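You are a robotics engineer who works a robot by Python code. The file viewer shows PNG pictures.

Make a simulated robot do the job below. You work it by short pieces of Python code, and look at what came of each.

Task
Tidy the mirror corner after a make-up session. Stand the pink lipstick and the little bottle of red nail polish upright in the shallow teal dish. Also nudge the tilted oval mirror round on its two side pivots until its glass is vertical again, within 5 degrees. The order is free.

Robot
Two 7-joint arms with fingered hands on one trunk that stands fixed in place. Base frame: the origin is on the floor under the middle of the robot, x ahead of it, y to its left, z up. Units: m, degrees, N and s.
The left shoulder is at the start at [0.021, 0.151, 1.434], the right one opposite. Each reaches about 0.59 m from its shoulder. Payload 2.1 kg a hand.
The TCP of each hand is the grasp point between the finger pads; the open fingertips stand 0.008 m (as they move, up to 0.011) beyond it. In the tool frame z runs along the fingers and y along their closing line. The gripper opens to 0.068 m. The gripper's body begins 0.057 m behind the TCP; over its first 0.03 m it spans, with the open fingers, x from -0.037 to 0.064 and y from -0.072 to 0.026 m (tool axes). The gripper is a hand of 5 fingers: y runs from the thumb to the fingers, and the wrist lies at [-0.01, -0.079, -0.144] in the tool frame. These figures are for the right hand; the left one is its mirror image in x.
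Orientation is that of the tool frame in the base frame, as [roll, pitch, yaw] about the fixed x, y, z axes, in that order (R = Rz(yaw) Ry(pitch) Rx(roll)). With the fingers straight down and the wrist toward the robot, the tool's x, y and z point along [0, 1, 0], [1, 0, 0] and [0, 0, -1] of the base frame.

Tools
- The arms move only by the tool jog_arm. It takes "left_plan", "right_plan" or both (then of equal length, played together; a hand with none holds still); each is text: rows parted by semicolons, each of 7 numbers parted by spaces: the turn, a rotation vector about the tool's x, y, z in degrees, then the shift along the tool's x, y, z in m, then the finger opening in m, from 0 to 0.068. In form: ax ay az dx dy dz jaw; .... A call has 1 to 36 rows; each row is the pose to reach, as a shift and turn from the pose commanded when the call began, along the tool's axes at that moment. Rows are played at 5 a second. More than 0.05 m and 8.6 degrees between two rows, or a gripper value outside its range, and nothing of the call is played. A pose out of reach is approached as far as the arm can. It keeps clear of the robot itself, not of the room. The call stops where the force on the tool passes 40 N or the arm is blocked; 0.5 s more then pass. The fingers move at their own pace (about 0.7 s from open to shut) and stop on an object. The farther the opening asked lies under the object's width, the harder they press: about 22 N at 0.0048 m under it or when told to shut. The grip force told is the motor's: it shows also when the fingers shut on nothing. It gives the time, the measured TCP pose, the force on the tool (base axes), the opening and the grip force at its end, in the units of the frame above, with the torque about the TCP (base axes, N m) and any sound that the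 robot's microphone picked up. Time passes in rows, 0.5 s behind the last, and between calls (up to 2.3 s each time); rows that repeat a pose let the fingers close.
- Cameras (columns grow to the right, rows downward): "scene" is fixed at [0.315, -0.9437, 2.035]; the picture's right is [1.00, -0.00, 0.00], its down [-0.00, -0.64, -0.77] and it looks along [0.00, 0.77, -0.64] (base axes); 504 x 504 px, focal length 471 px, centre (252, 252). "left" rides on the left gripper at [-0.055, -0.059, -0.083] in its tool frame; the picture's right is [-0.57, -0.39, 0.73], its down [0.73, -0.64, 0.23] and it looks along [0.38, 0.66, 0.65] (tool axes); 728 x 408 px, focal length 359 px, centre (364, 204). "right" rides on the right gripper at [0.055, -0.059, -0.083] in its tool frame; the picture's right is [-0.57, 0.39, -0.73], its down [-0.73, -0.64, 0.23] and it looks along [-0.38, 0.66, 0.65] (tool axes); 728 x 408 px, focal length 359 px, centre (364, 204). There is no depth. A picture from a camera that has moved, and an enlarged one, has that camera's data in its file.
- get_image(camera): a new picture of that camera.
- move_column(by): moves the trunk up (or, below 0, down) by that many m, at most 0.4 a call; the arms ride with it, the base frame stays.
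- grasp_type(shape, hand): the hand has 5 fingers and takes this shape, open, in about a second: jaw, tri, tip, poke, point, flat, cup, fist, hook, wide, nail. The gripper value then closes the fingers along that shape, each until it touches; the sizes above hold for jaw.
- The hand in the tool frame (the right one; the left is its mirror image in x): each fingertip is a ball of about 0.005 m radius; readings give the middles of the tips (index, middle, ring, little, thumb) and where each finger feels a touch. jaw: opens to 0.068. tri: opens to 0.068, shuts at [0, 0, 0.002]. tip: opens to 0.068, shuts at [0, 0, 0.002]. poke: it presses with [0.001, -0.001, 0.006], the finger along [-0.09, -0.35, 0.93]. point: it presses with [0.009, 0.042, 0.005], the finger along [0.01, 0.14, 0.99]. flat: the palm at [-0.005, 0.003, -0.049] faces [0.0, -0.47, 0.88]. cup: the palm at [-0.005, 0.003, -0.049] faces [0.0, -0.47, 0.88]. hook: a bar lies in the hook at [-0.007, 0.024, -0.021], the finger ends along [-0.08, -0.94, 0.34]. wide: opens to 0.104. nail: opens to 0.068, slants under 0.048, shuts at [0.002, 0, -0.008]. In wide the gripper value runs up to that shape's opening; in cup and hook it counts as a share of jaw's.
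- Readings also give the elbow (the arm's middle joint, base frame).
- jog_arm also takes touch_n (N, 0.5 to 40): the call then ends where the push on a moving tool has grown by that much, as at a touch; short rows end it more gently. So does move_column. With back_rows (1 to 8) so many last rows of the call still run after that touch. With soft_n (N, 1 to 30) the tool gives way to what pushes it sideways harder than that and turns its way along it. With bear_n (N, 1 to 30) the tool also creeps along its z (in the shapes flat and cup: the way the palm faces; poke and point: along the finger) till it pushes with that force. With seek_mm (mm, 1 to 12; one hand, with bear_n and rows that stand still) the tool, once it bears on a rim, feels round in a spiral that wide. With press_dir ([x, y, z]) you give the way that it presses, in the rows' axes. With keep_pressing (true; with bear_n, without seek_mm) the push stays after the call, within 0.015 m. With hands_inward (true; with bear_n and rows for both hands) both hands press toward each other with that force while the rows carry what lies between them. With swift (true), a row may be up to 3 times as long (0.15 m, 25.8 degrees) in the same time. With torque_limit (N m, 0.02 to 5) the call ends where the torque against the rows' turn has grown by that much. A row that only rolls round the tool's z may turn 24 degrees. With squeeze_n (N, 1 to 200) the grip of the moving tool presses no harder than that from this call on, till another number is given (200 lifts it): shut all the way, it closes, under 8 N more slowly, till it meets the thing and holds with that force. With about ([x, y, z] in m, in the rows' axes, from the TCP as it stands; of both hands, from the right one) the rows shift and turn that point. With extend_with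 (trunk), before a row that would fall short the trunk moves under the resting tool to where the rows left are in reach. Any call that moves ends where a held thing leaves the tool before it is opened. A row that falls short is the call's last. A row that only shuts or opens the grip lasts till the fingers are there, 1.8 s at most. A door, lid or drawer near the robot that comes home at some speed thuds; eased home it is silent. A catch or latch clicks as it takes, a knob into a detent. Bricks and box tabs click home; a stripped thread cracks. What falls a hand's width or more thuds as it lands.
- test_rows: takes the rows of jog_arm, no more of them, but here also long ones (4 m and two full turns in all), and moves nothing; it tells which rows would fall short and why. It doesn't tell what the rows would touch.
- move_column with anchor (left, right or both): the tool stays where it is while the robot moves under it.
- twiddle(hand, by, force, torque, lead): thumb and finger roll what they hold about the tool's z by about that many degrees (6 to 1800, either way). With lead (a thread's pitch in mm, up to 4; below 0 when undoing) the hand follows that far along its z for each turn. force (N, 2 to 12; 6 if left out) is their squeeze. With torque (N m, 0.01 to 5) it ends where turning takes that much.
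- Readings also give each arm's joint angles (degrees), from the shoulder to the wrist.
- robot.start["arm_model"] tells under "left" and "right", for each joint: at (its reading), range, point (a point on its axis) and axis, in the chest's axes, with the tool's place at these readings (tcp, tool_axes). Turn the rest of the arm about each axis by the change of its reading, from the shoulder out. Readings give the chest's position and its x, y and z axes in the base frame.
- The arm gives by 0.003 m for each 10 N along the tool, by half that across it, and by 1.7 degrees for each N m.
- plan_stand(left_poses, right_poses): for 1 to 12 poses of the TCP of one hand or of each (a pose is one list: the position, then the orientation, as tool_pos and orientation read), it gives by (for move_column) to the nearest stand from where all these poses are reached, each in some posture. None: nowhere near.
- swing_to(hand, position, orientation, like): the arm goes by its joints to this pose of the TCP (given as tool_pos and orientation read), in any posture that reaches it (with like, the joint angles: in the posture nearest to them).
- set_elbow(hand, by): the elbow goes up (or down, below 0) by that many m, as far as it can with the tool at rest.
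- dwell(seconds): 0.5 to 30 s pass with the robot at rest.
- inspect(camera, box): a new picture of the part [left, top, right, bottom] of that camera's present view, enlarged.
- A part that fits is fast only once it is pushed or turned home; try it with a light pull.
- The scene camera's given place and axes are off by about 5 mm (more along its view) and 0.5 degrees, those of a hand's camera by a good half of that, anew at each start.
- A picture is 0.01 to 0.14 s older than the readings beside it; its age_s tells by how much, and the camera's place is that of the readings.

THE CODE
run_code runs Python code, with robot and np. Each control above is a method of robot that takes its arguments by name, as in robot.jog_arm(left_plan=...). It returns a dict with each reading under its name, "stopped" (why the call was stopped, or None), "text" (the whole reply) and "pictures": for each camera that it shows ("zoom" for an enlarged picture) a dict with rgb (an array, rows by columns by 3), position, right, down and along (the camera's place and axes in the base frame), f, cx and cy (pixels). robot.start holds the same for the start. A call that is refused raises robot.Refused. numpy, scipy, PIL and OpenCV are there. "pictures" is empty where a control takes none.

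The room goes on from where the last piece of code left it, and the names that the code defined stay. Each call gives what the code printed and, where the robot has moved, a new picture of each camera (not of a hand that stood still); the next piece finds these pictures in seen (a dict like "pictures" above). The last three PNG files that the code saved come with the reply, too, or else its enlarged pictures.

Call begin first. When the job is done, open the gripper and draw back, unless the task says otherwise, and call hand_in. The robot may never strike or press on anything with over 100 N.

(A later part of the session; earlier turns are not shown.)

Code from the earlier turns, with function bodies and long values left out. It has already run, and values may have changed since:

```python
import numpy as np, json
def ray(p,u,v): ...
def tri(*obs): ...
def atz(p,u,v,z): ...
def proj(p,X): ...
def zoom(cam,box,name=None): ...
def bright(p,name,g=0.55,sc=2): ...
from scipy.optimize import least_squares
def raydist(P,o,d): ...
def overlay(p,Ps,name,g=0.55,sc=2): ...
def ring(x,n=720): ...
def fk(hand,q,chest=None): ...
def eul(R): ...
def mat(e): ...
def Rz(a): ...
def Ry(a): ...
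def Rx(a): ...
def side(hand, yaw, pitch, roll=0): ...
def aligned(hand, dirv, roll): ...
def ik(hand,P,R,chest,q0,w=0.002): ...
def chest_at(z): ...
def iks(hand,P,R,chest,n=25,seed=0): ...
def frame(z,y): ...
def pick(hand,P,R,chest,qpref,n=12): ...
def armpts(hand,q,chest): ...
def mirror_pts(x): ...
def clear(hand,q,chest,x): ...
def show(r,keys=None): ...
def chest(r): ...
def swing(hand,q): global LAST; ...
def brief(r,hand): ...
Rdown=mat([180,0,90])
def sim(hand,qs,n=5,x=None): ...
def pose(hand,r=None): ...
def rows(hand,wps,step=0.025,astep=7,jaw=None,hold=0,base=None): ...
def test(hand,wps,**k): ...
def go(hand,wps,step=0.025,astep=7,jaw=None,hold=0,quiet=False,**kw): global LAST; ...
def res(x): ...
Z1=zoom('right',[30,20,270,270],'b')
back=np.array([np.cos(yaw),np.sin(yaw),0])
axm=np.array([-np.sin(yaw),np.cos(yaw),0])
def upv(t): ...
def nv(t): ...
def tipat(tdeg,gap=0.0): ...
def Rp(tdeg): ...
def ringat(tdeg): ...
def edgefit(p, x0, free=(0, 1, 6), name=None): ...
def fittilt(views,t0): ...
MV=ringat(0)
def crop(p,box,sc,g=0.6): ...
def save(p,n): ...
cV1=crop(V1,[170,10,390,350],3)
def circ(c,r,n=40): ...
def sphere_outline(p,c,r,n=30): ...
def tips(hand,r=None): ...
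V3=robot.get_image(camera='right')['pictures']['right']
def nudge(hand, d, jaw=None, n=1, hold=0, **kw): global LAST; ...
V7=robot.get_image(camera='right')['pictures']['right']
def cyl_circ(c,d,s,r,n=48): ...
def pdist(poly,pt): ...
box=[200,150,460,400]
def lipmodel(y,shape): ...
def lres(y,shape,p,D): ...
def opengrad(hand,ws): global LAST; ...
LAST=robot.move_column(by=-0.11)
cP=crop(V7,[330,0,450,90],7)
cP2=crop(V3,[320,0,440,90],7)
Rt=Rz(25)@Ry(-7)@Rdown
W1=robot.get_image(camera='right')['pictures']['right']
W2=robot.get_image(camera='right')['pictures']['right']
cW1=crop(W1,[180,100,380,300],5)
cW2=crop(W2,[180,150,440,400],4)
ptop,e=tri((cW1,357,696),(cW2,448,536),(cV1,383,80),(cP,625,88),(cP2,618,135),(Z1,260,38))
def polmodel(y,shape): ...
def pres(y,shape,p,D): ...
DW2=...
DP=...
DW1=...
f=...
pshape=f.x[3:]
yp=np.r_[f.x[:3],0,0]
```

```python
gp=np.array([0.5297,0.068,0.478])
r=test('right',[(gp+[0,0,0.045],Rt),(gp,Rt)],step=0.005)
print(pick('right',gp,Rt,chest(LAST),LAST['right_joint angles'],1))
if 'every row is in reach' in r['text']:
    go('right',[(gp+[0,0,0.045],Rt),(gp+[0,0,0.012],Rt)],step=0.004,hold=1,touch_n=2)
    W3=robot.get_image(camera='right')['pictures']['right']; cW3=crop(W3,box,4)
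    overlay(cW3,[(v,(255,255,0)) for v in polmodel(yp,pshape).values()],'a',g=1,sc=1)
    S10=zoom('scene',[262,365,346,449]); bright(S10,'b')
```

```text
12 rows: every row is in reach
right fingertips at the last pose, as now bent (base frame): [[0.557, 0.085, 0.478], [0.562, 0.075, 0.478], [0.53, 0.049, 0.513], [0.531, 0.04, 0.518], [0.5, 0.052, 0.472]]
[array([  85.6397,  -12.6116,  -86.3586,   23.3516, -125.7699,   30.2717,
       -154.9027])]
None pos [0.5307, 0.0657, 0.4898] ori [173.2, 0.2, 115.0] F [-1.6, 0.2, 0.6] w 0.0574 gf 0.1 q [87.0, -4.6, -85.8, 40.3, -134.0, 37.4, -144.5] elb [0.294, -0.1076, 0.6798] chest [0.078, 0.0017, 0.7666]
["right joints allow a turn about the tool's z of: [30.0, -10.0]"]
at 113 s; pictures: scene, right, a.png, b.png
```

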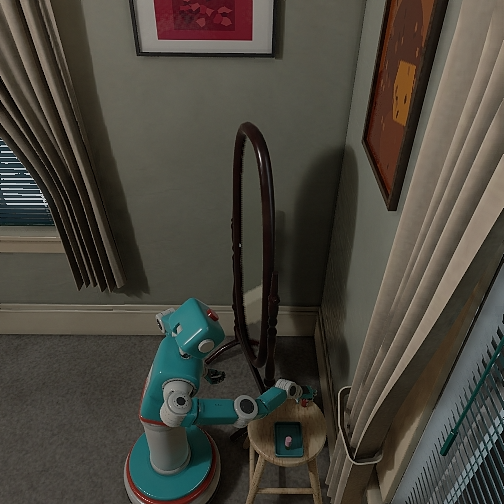

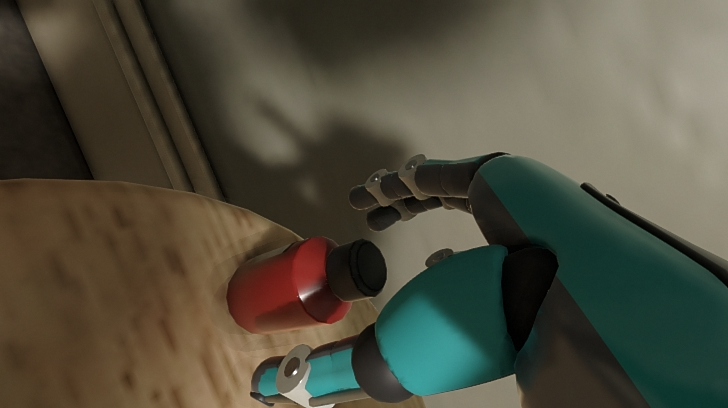

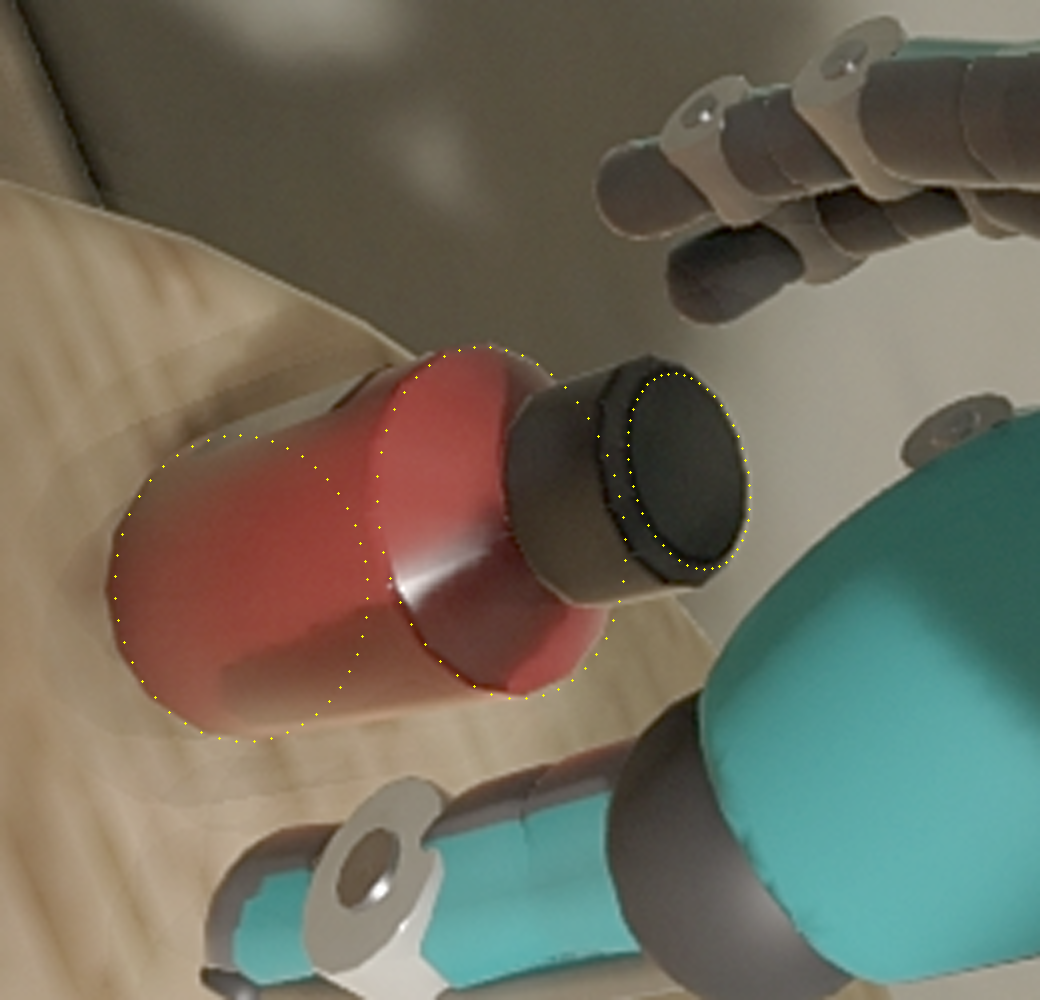

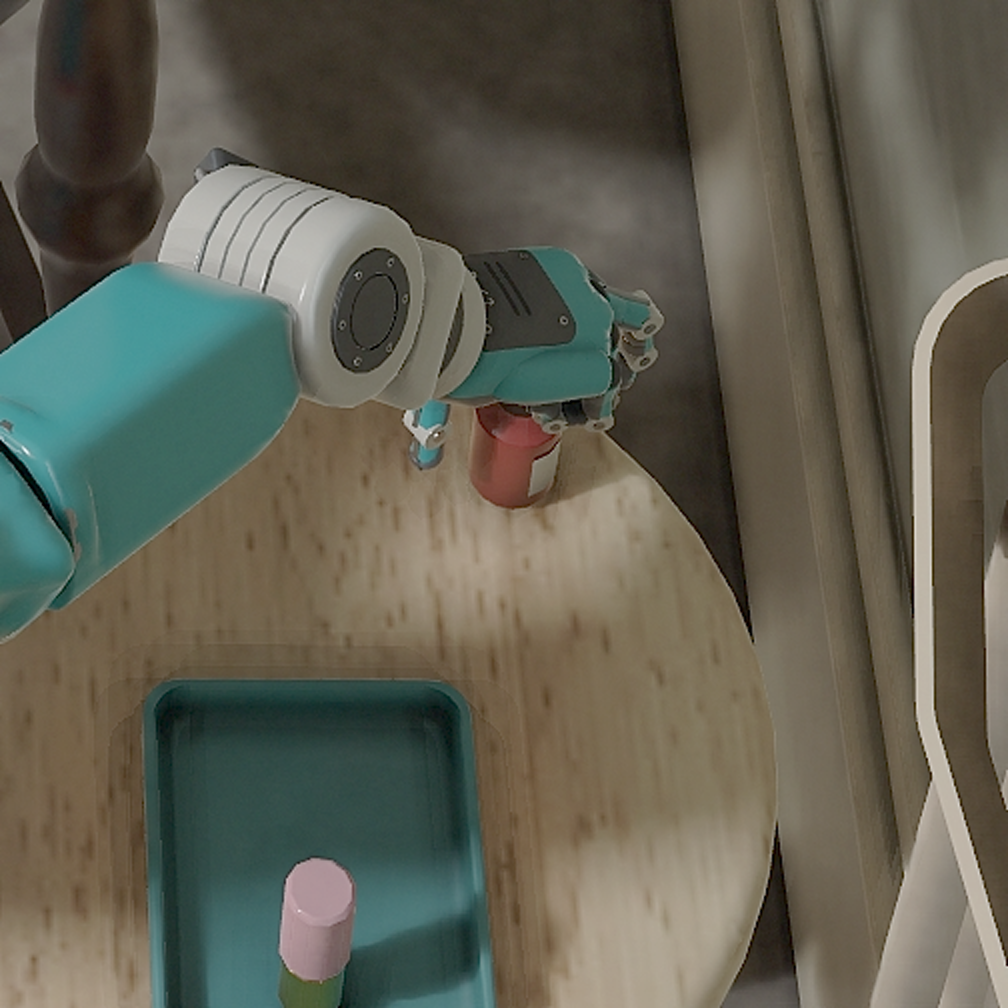

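```python
nudge('right',[-0.001,0.002,-0.012],n=5,jaw=0.044,hold=2,touch_n=2.5)
p,R=pose('right'); print('centre in tool',R.T@(np.array([0.529,0.0658,0.475])-p), tips('right'))
W4=robot.get_image(camera='right')['pictures']['right']; cW4=crop(W4,box,4)
overlay(cW4,[(v,(255,255,0)) for v in polmodel(yp,pshape).values()],'a',g=1,sc=1)
```

```text
None pos [0.5289, 0.0687, 0.4777] ori [173.1, 0.2, 114.9] F [0.0, 0.8, 0.0] w 0.0418 gf 0.0 q [85.4, -6.6, -86.3, 36.2, -134.2, 34.8, -145.2] elb [0.2913, -0.0995, 0.6775] chest [0.078, 0.0017, 0.7666]
centre in tool [-0.0027 -0.0014  0.0026] [[0.5501 0.085  0.477 ]
 [0.5555 0.0757 0.4787]
 [0.5284 0.0508 0.5131]
 [0.5298 0.0426 0.5187]
 [0.5051 0.0567 0.4722]]
at 115 s; pictures: scene, right, a.png
```

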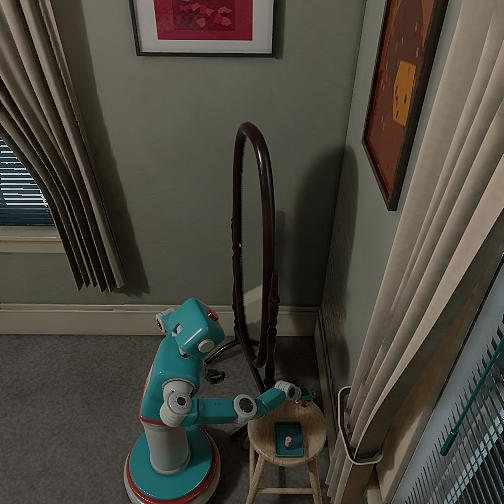

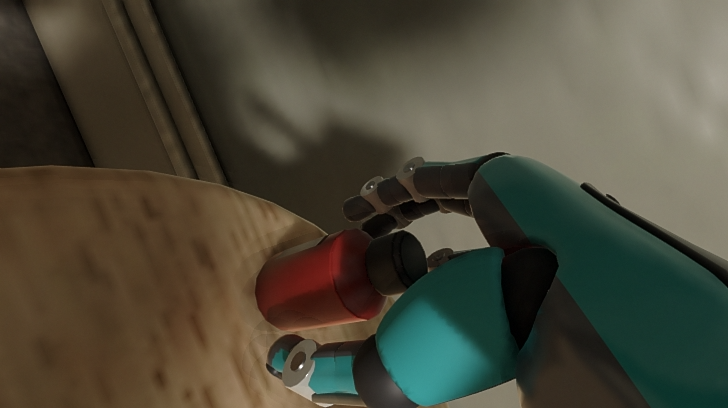

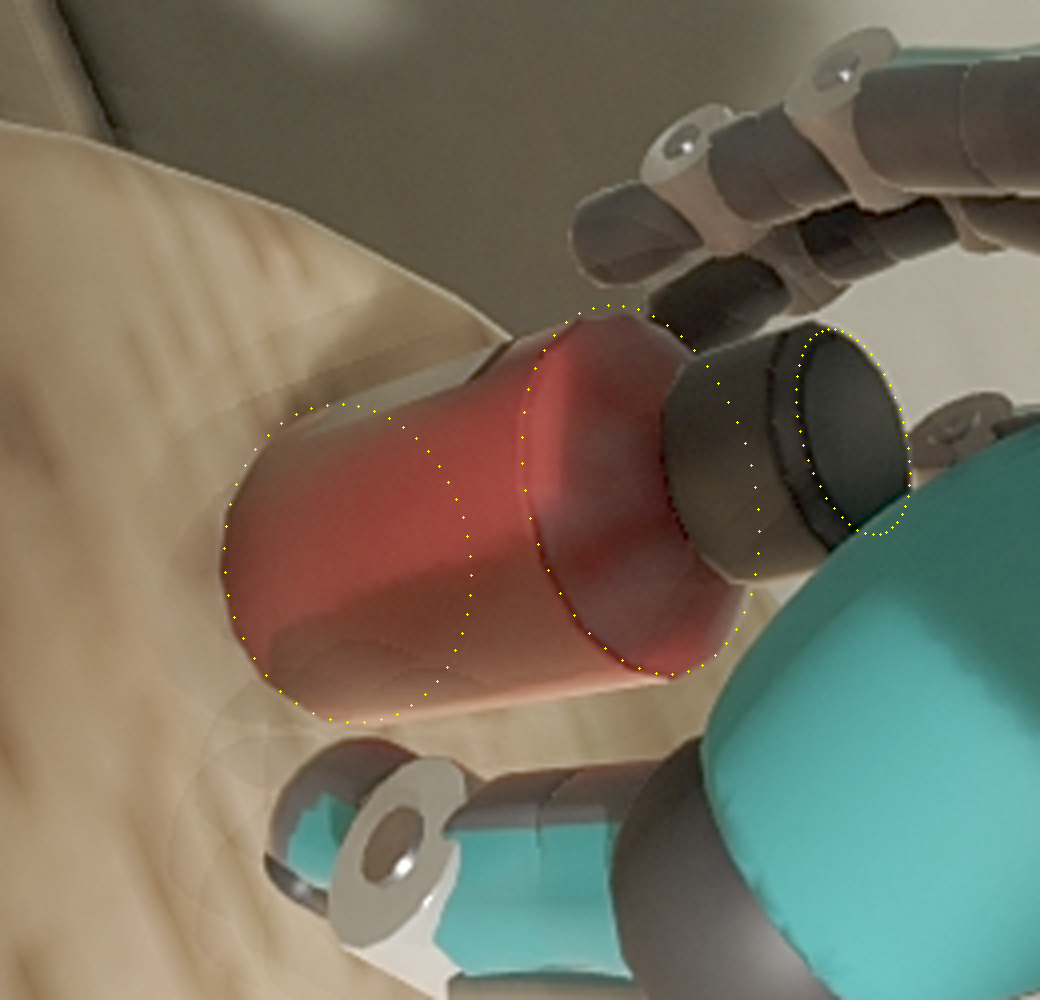

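```python
nudge('right',[0,0,0],jaw=0.0,hold=3,squeeze_n=5)
W5=robot.get_image(camera='right')['pictures']['right']; cW5=crop(W5,box,4)
overlay(cW5,[(v,(255,255,0)) for v in polmodel(yp,pshape).values()],'a',g=1,sc=1)
```

```text
None pos [0.5289, 0.0689, 0.4778] ori [173.3, 0.2, 115.1] F [0.6, -0.3, 0.8] w 0.024 gf 3.3 q [85.4, -6.6, -86.3, 36.2, -134.1, 34.8, -145.2] elb [0.2878, -0.0993, 0.6733] chest [0.078, 0.0017, 0.7666]
['right_touch: [[0.0043, 0.0117, 0.0016], [-0.0054, 0.0129, 0.0026], -, -, [-0.0018, -0.014, 0.0023]]']
at 117 s; pictures: scene, right, a.png
```

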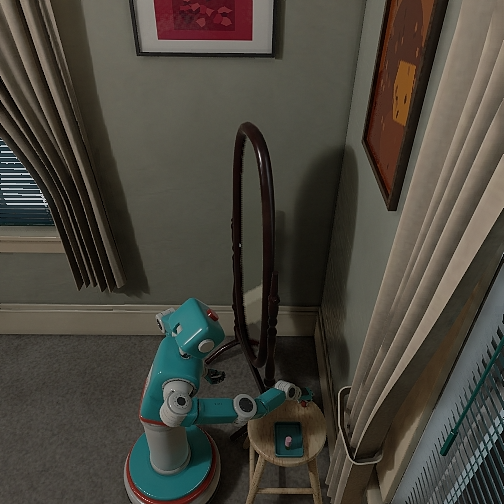

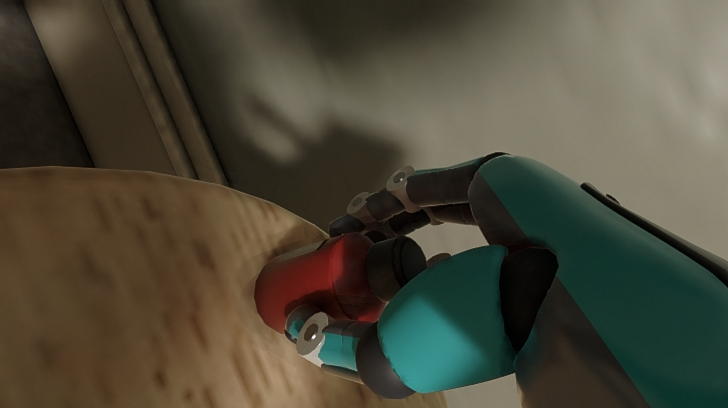

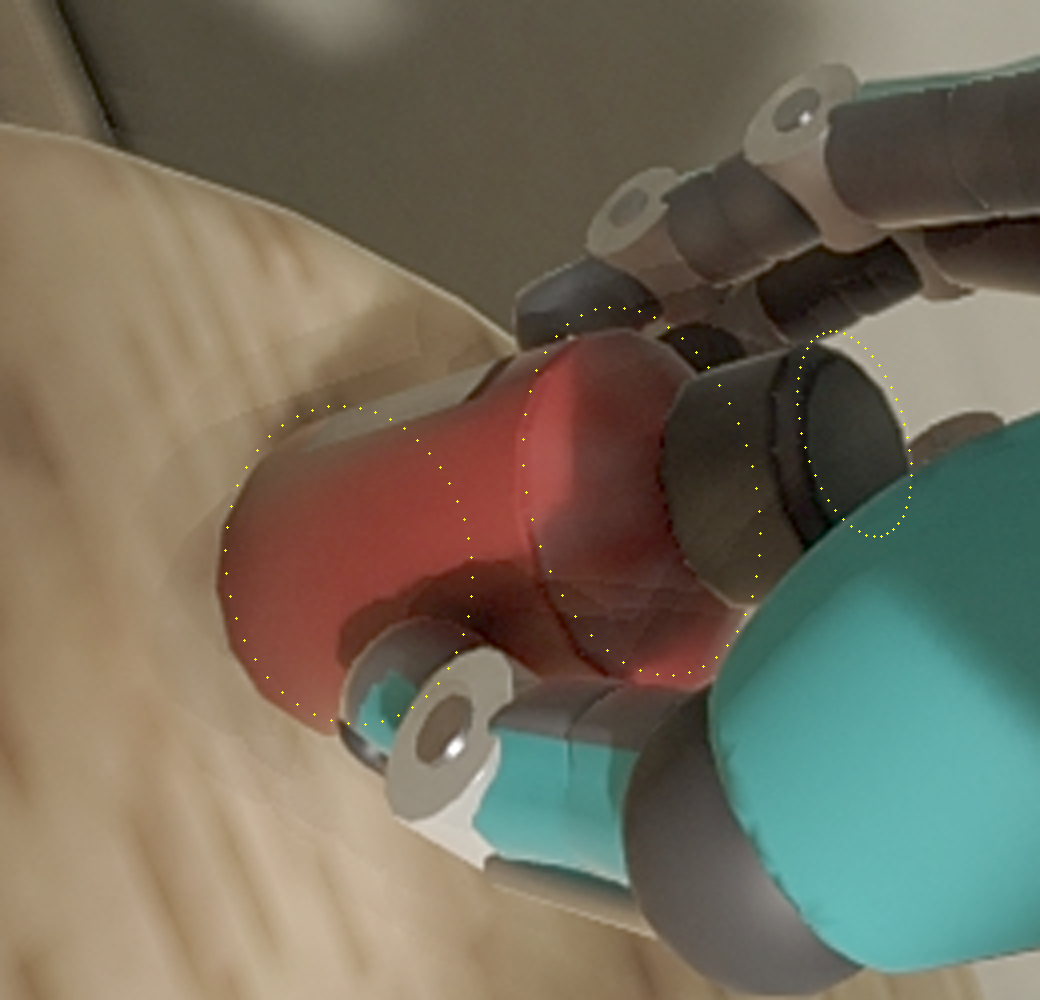

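```python
zg2=LAST['right_tool_pos'][2]
nudge('right',[-0.001,-0.001,0.008],n=4,hold=1)
if 'right_touch' in LAST and LAST['stopped'] is None:
    nudge('right',[-0.018,-0.022,0.024],n=8,hold=1)
W6=robot.get_image(camera='right')['pictures']['right']; cW6=crop(W6,box,4); save(cW6,'a')
```

```text
None pos [0.529, 0.0676, 0.4869] ori [173.1, 0.3, 115.1] F [-0.2, -0.1, -0.6] w 0.024 gf 3.8 q [86.5, -4.8, -86.3, 40.4, -135.0, 37.1, -143.3] elb [0.2922, -0.1069, 0.6772] chest [0.078, 0.0017, 0.7666]
['right_touch: [[0.004, 0.0112, 0.0015], [-0.0039, 0.0127, 0.0016], -, -, [-0.0014, -0.0136, 0.0028]]']
None pos [0.511, 0.045, 0.5096] ori [173.3, 0.3, 115.1] F [-0.3, -0.3, -0.3] w 0.0211 gf 4.3 q [88.2, 9.2, -86.4, 66.4, -140.6, 47.3, -132.8] elb [0.2971, -0.1646, 0.6833] chest [0.078, 0.0015, 0.7666]
['right_touch: [[0.0046, 0.0114, 0.0026], [-0.0052, 0.0134, 0.0016], -, -, [-0.0006, -0.0141, 0.0026]]']
at 121 s; pictures: scene, right, a.png
```

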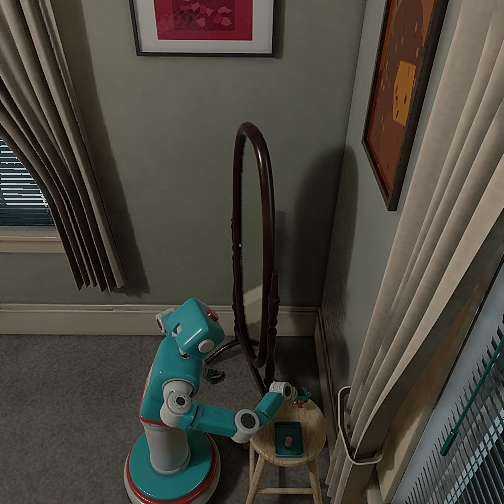

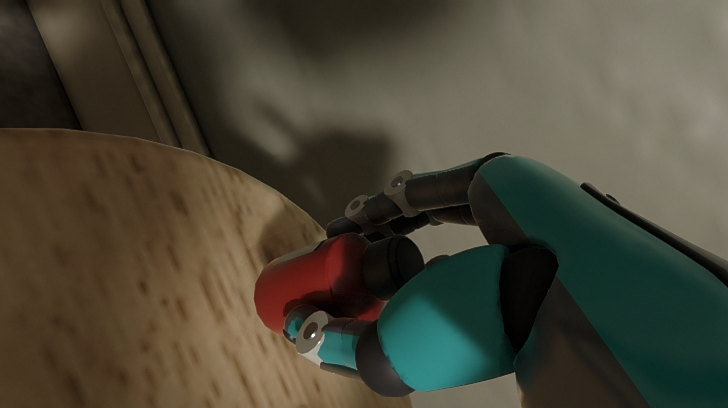

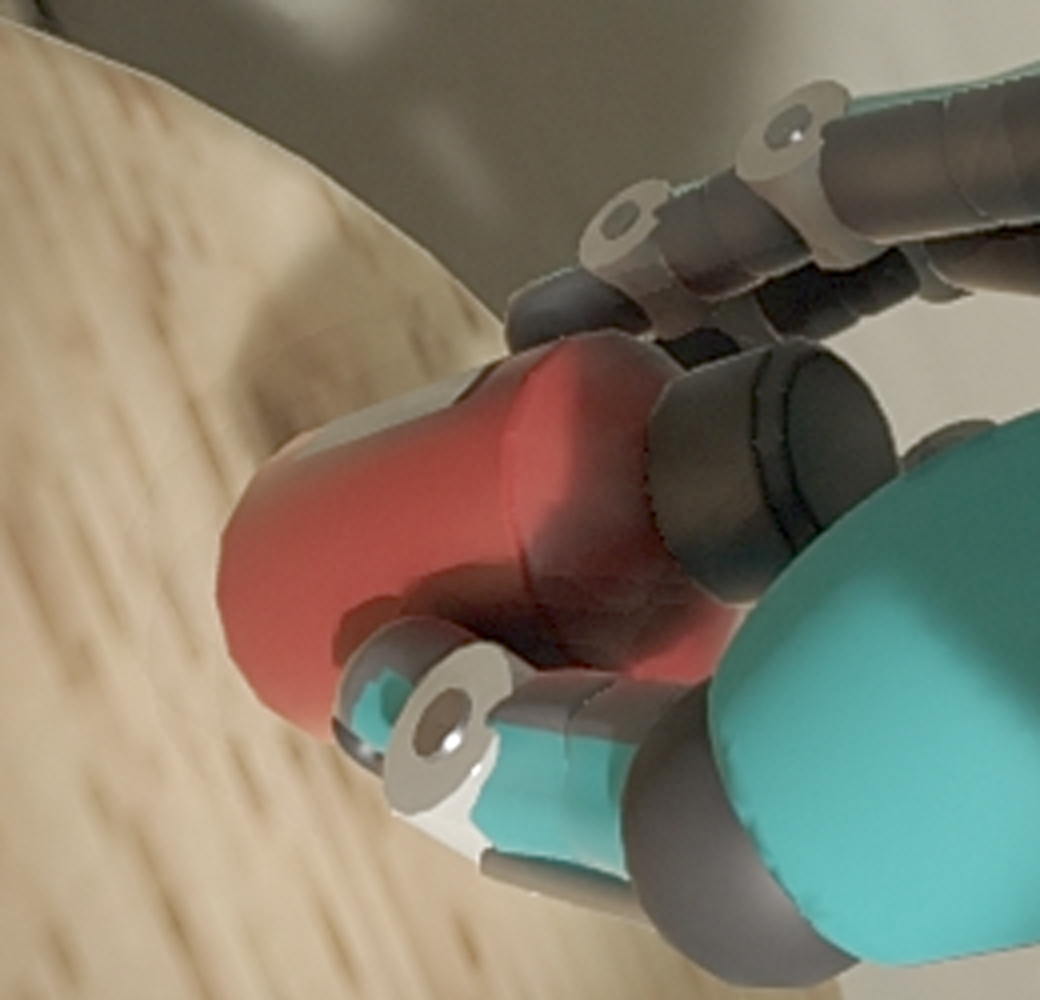

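```python
p,R=pose('right')
test('right',[([0.459,-0.049,0.512],R),([0.459,-0.049,0.479],R)],step=0.006)
go('right',[([0.459,-0.049,0.512],R)],step=0.005,hold=1,touch_n=3)
W7=robot.get_image(camera='right')['pictures']['right']; cW7=crop(W7,box,4); save(cW7,'a')
S11=zoom('scene',[245,390,329,474]); bright(S11,'b')
```

```text
24 rows: every row is in reach
right fingertips at the last pose, as now bent (base frame): [[0.468, -0.037, 0.477], [0.475, -0.046, 0.479], [0.457, -0.066, 0.519], [0.46, -0.074, 0.523], [0.442, -0.056, 0.475]]
None pos [0.4577, -0.0486, 0.5118] ori [173.3, 0.3, 115.1] F [0.4, 0.4, 0.4] w 0.0217 gf 4.5 q [84.7, 38.5, -86.5, 101.6, -145.9, 50.9, -126.6] elb [0.2644, -0.2677, 0.6849] chest [0.0789, 0.0007, 0.7665]
['right_touch: [[0.0033, 0.0111, 0.0032], [-0.0051, 0.0131, 0.0021], -, -, [-0.0002, -0.014, 0.0015]]', "right joints allow a turn about the tool's z of: [140.0, -30.0]"]
at 126 s; pictures: scene, right, a.png, b.png
```

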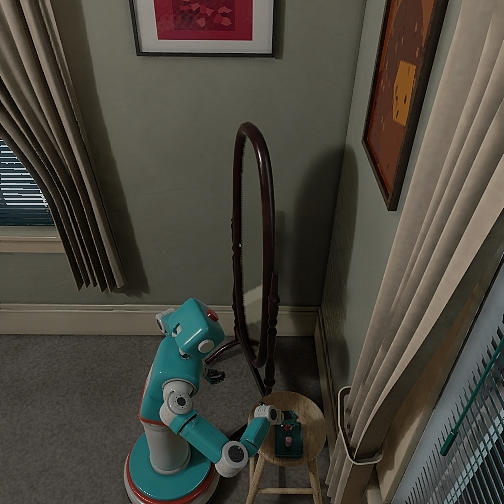

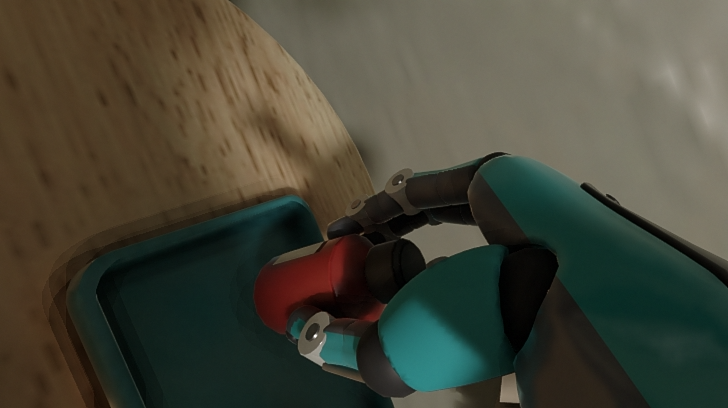

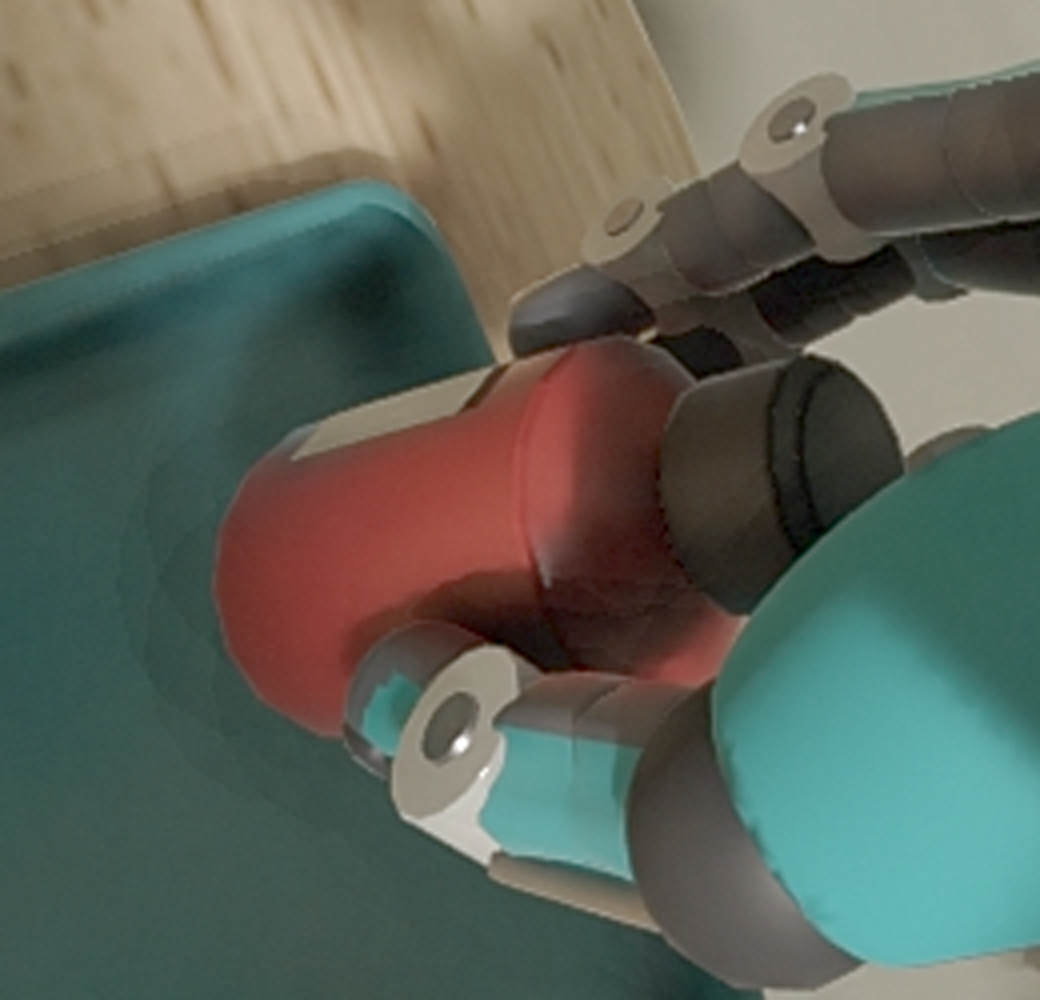

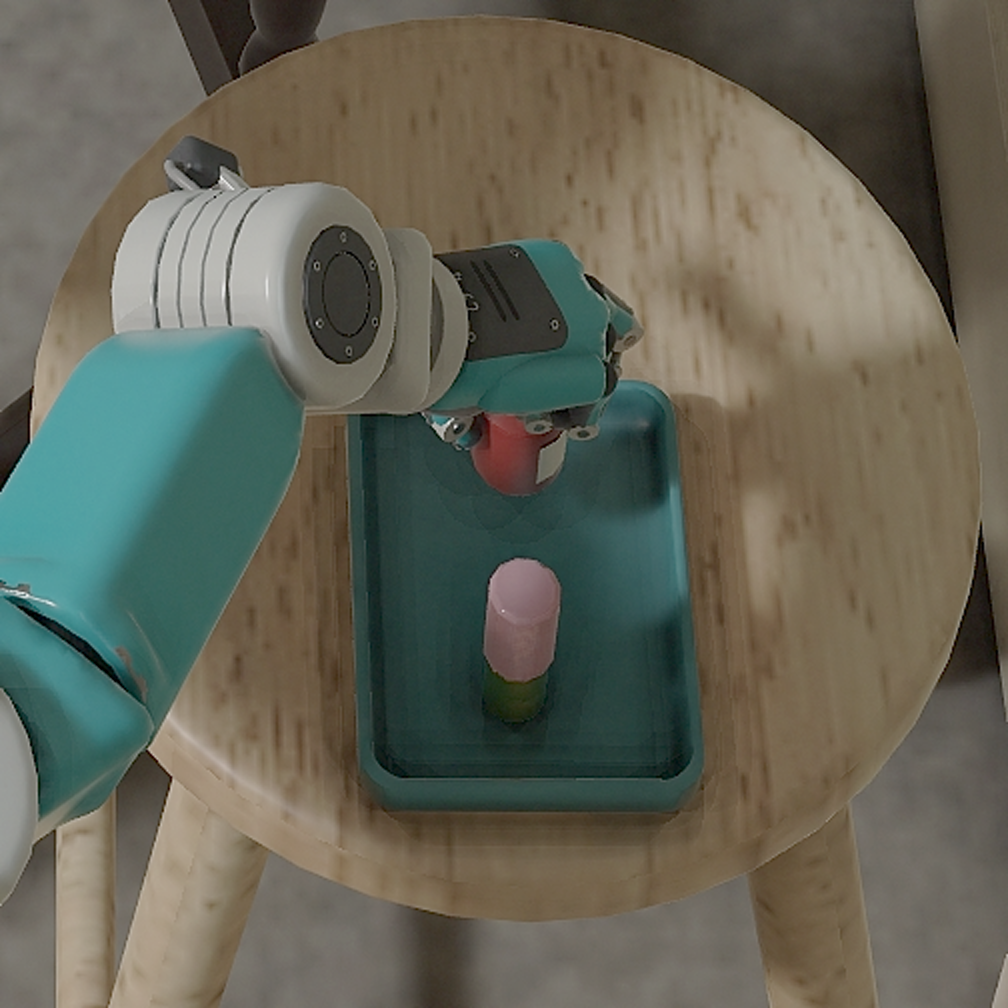

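```python
p,R=pose('right')
nudge('right',[0.001,0,0.488-p[2]],n=8,touch_n=2)
if LAST['stopped'] is None:
    nudge('right',[0,0,-0.011],n=18,touch_n=1.2)
LAST=robot.dwell(seconds=1); print(LAST['right_mean force'],LAST['right_tool_pos'],zg2)
W8=robot.get_image(camera='right')['pictures']['right']; save(crop(W8,box,4),'a')
S12=zoom('scene',[245,390,329,474]); bright(S12,'b')
```

```text
None pos [0.4583, -0.0485, 0.4893] ori [173.3, 0.3, 115.1] F [-0.2, 0.2, -0.6] w 0.0225 gf 4.9 q [81.3, 36.7, -87.3, 97.4, -149.6, 47.5, -125.8] elb [0.2614, -0.2617, 0.6729] chest [0.0789, 0.0007, 0.7665]
['right_touch: [[0.0035, 0.0105, 0.0034], [-0.0059, 0.0135, 0.0018], -, -, [-0.0009, -0.0146, 0.0021]]']
stopped in row 15 (right hand): the force on the tool changed by as much as was asked; the commanded pose now lies on the row's line, as far along as the tool got pos [0.4585, -0.0489, 0.4831] ori [173.3, 0.3, 115.1] F [0.5, -0.3, 0.6] w 0.0225 gf 4.9 q [80.3, 36.4, -87.4, 96.3, -150.6, 46.5, -125.6] elb [0.2612, -0.2588, 0.6699] chest [0.0788, 0.0007, 0.7665]
['right_touch: [[0.0038, 0.0106, 0.0017], [-0.0052, 0.0133, 0.0014], -, -, [0.0001, -0.014, 0.0019]]', "stopped in row 15 (right hand): the force on the tool changed by as much as was asked; the commanded pose now lies on the row's line, as far along as the tool got"]
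[0.07, -0.07, -0.14] [0.4585, -0.0489, 0.4831] 0.4778
at 132 s; pictures: scene, right, a.png, b.png
```

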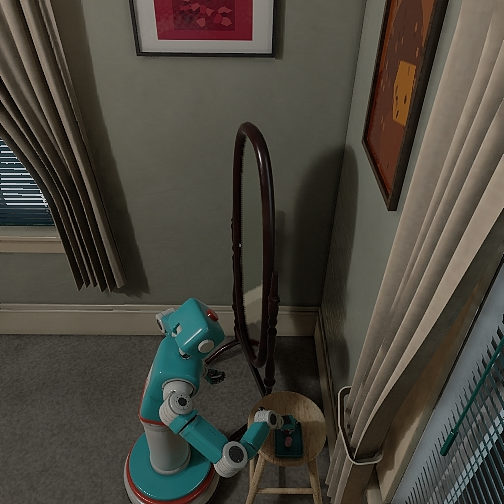

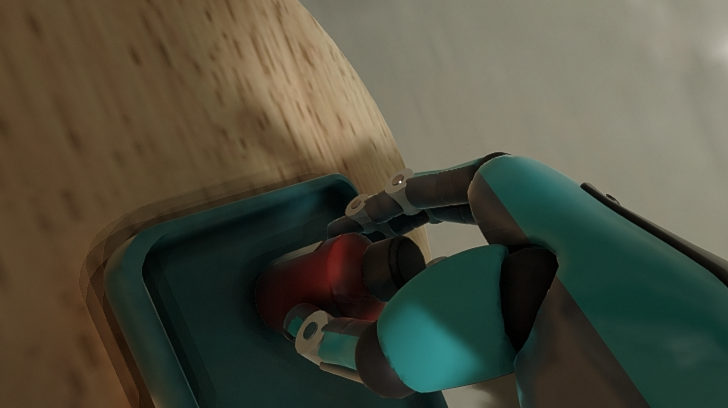

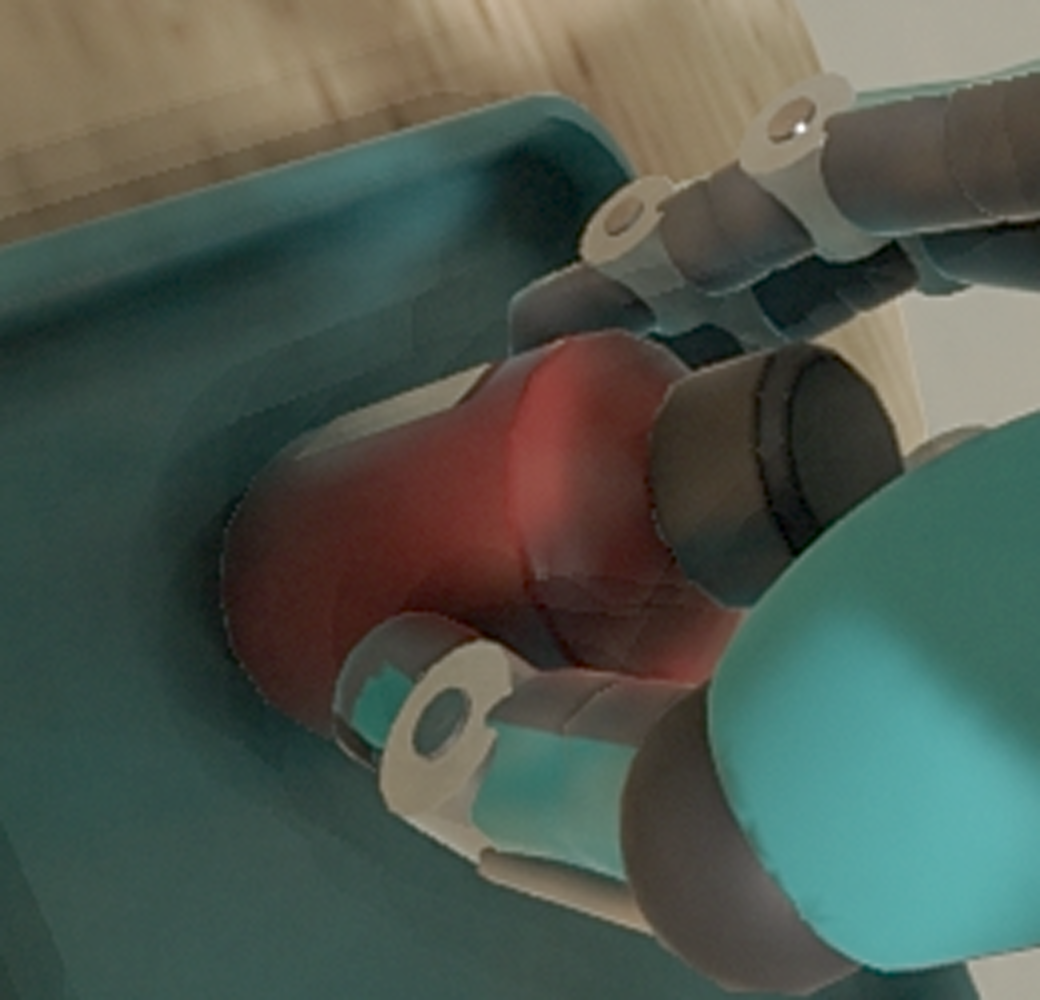

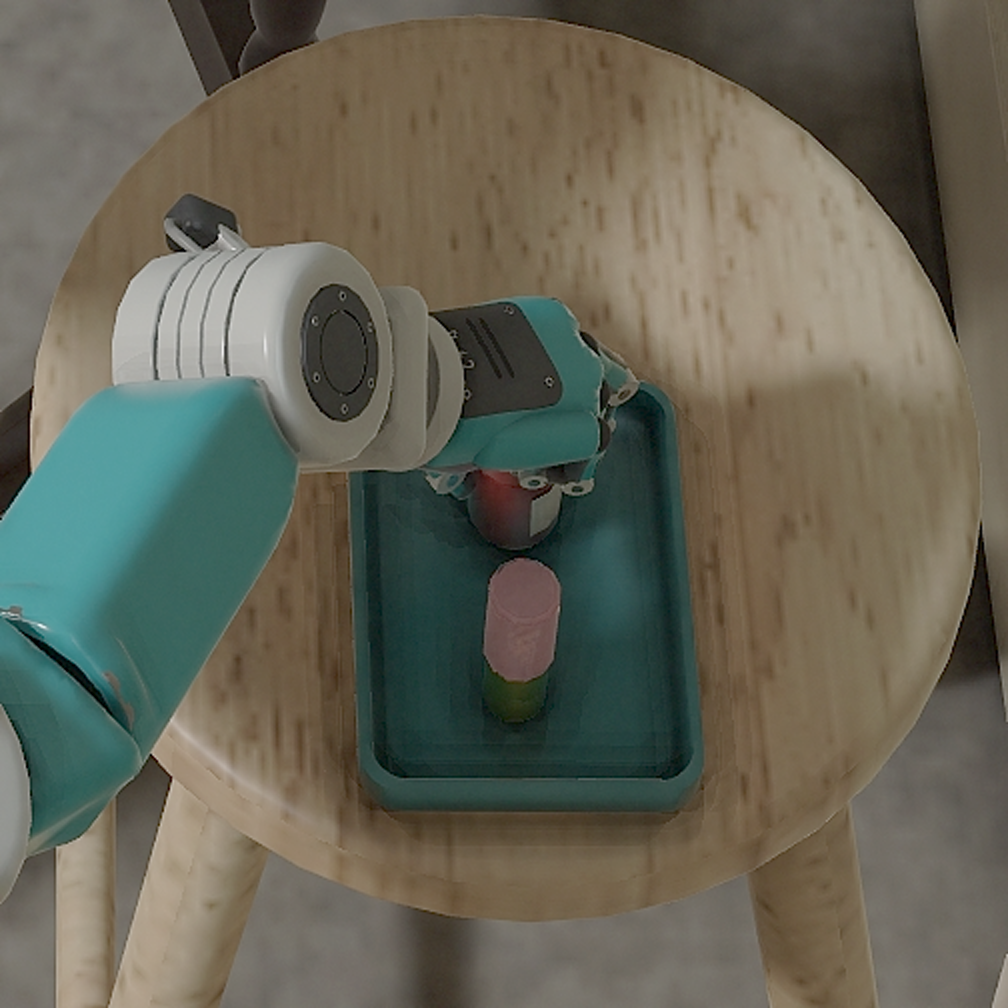

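```python
nudge('right',[0,0,-0.0005],hold=1)
opengrad('right',[0.027,0.031,0.035,0.040,0.046,0.046])
W9=robot.get_image(camera='right')['pictures']['right']; save(crop(W9,box,4),'a')
if 'right_touch' not in LAST:
    nudge('right',[0,0,0.075],n=15,touch_n=3)
```

```text
None pos [0.4588, -0.0492, 0.4819] ori [173.2, 0.2, 115.0] F [-0.1, 0.9, 0.7] w 0.0226 gf 5.6 q [80.4, 36.4, -87.5, 96.0, -150.5, 46.2, -125.8] elb [0.2612, -0.2588, 0.6699] chest [0.0787, 0.0008, 0.7665]
['right_touch: [[0.0043, 0.011, 0.0023], [-0.0039, 0.0129, 0.0023], -, -, [-0.0003, -0.0137, 0.0015]]']
None pos [0.4588, -0.0489, 0.4817] ori [173.2, 0.2, 115.3] F [-0.7, -0.4, -0.4] w 0.0445 gf 0.0 q [80.3, 36.4, -87.5, 96.0, -150.6, 46.2, -125.7] elb [0.2612, -0.2588, 0.6699] chest [0.0788, 0.0007, 0.7665]
[]
None pos [0.4575, -0.0487, 0.5559] ori [173.2, 0.2, 115.3] F [-0.4, 0.3, -0.9] w 0.0446 gf 0.1 q [90.8, 40.2, -84.1, 106.5, -138.6, 56.7, -128.6] elb [0.269, -0.2698, 0.7019] chest [0.0788, 0.0007, 0.7665]
at 139 s; pictures: scene, right, a.png
```

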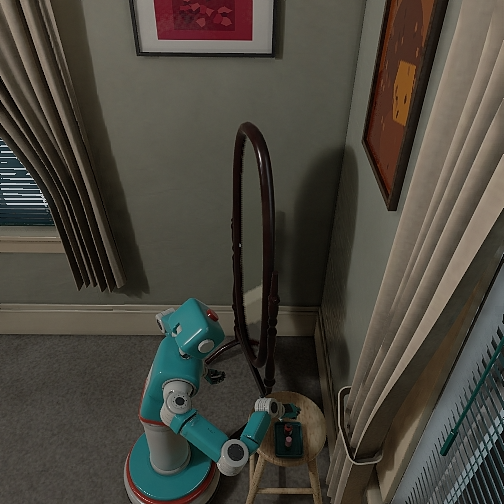

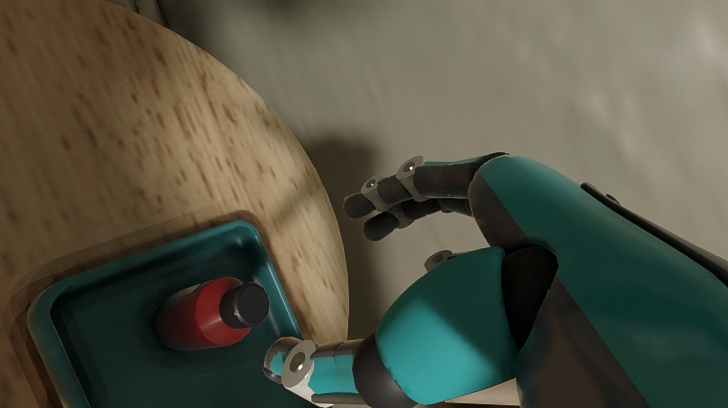

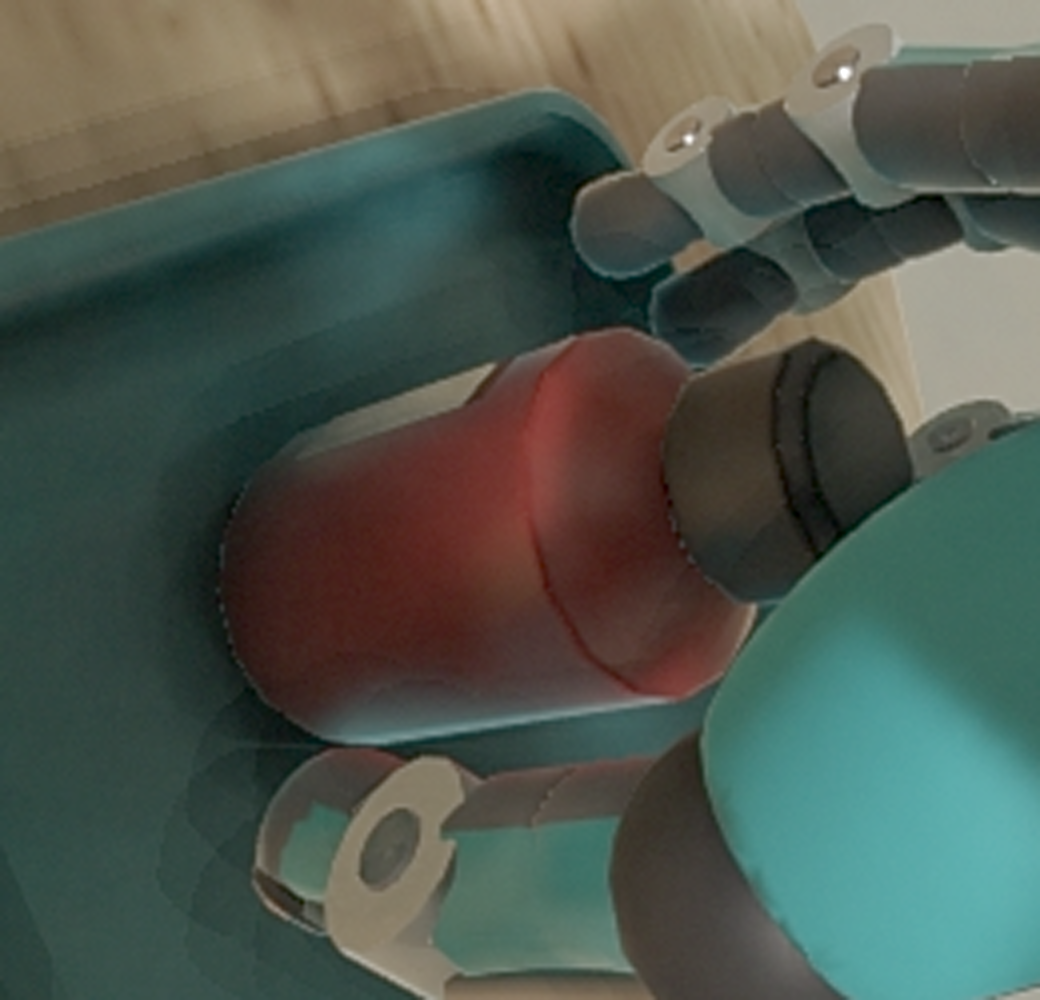

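```python
LAST=robot.move_column(by=0.12); brief(LAST,'right')
go('right',[([0.37,-0.15,0.68],Rz(20)@Ry(-5)@Rdown)],step=0.015,jaw=0.068)
WF=robot.get_image(camera='right')['pictures']['right']
p,R=pose('left'); go('left',[(p+[-0.02,0,0],R)],step=0.01,jaw=0.068,hold=2,squeeze_n=200)
LF0=robot.get_image(camera='left')['pictures']['left']
LAST=robot.move_column(by=0.35); brief(LAST,'right'); brief(LAST,'left')
LF1=robot.get_image(camera='left')['pictures']['left']
LAST=robot.dwell(seconds=5)
GF=zoom('scene',[180,115,450,385])
overlay(GF,[(ring(ringat(0))-0.0096*back-0.0128*axm,(255,255,0)),(ring(ringat(5))-0.0096*back-0.0128*axm,(255,0,0)),(ring(ringat(-5))-0.0096*back-0.0128*axm,(0,128,255))],'a')
SF=zoom('scene',[235,375,345,485]); bright(SF,'b',g=0.7)
save(crop(WF,[0,0,320,300],3),'c')
```

```text
None pos [0.4594, -0.05, 0.6743] ori [173.2, 0.1, 115.3] F [0.8, -1.1, -0.7] w 0.0446 gf 0.0 q [83.7, 36.5, -82.1, 97.1, -135.3, 53.7, -135.1] elb [0.2527, -0.2608, 0.8233] chest [0.0542, 0.0001, 0.8863]
None pos [0.3705, -0.1509, 0.6789] ori [175.0, 0.2, 109.9] F [0.4, 0.7, -0.7] w 0.0683 gf 0.0 q [77.8, 70.2, -80.6, 128.8, -137.4, 53.7, -129.0] elb [0.1609, -0.3473, 0.8486] chest [0.0535, 0.0009, 0.8861]
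["right joints allow a turn about the tool's z of: [320.0, -20.0]"]
None pos [0.1931, 0.2208, 0.5483] ori [-100.1, 0.3, -73.0] F [0.6, -0.8, 0.1] w 0.063 gf 0.1 q [-34.0, 51.1, -32.3, 127.5, -45.6, -59.8, -81.9] elb [-0.0211, 0.3116, 0.7652] chest [0.0534, 0.0009, 0.8861]
["left joints allow a turn about the tool's z of: [70.0, -40.0]"]
None pos [0.3705, -0.148, 1.0303] ori [175.1, 0.2, 109.9] F [-0.1, 0.1, -0.7] w 0.0683 gf 0.1 q [58.5, 60.9, -66.8, 115.7, -132.5, 55.8, -140.7] elb [0.1402, -0.3327, 1.1746] chest [0.0116, -0.0017, 1.2365]
None pos [0.1922, 0.2214, 0.8977] ori [-100.1, 0.3, -72.9] F [-0.4, 0.0, -0.6] w 0.0633 gf 0.1 q [-30.9, 52.6, -37.1, 125.1, -35.1, -61.7, -86.0] elb [-0.0305, 0.3147, 1.102] chest [0.0116, -0.0017, 1.2365]
at 154 s; pictures: scene, right, left, a.png, b.png, c.png
```

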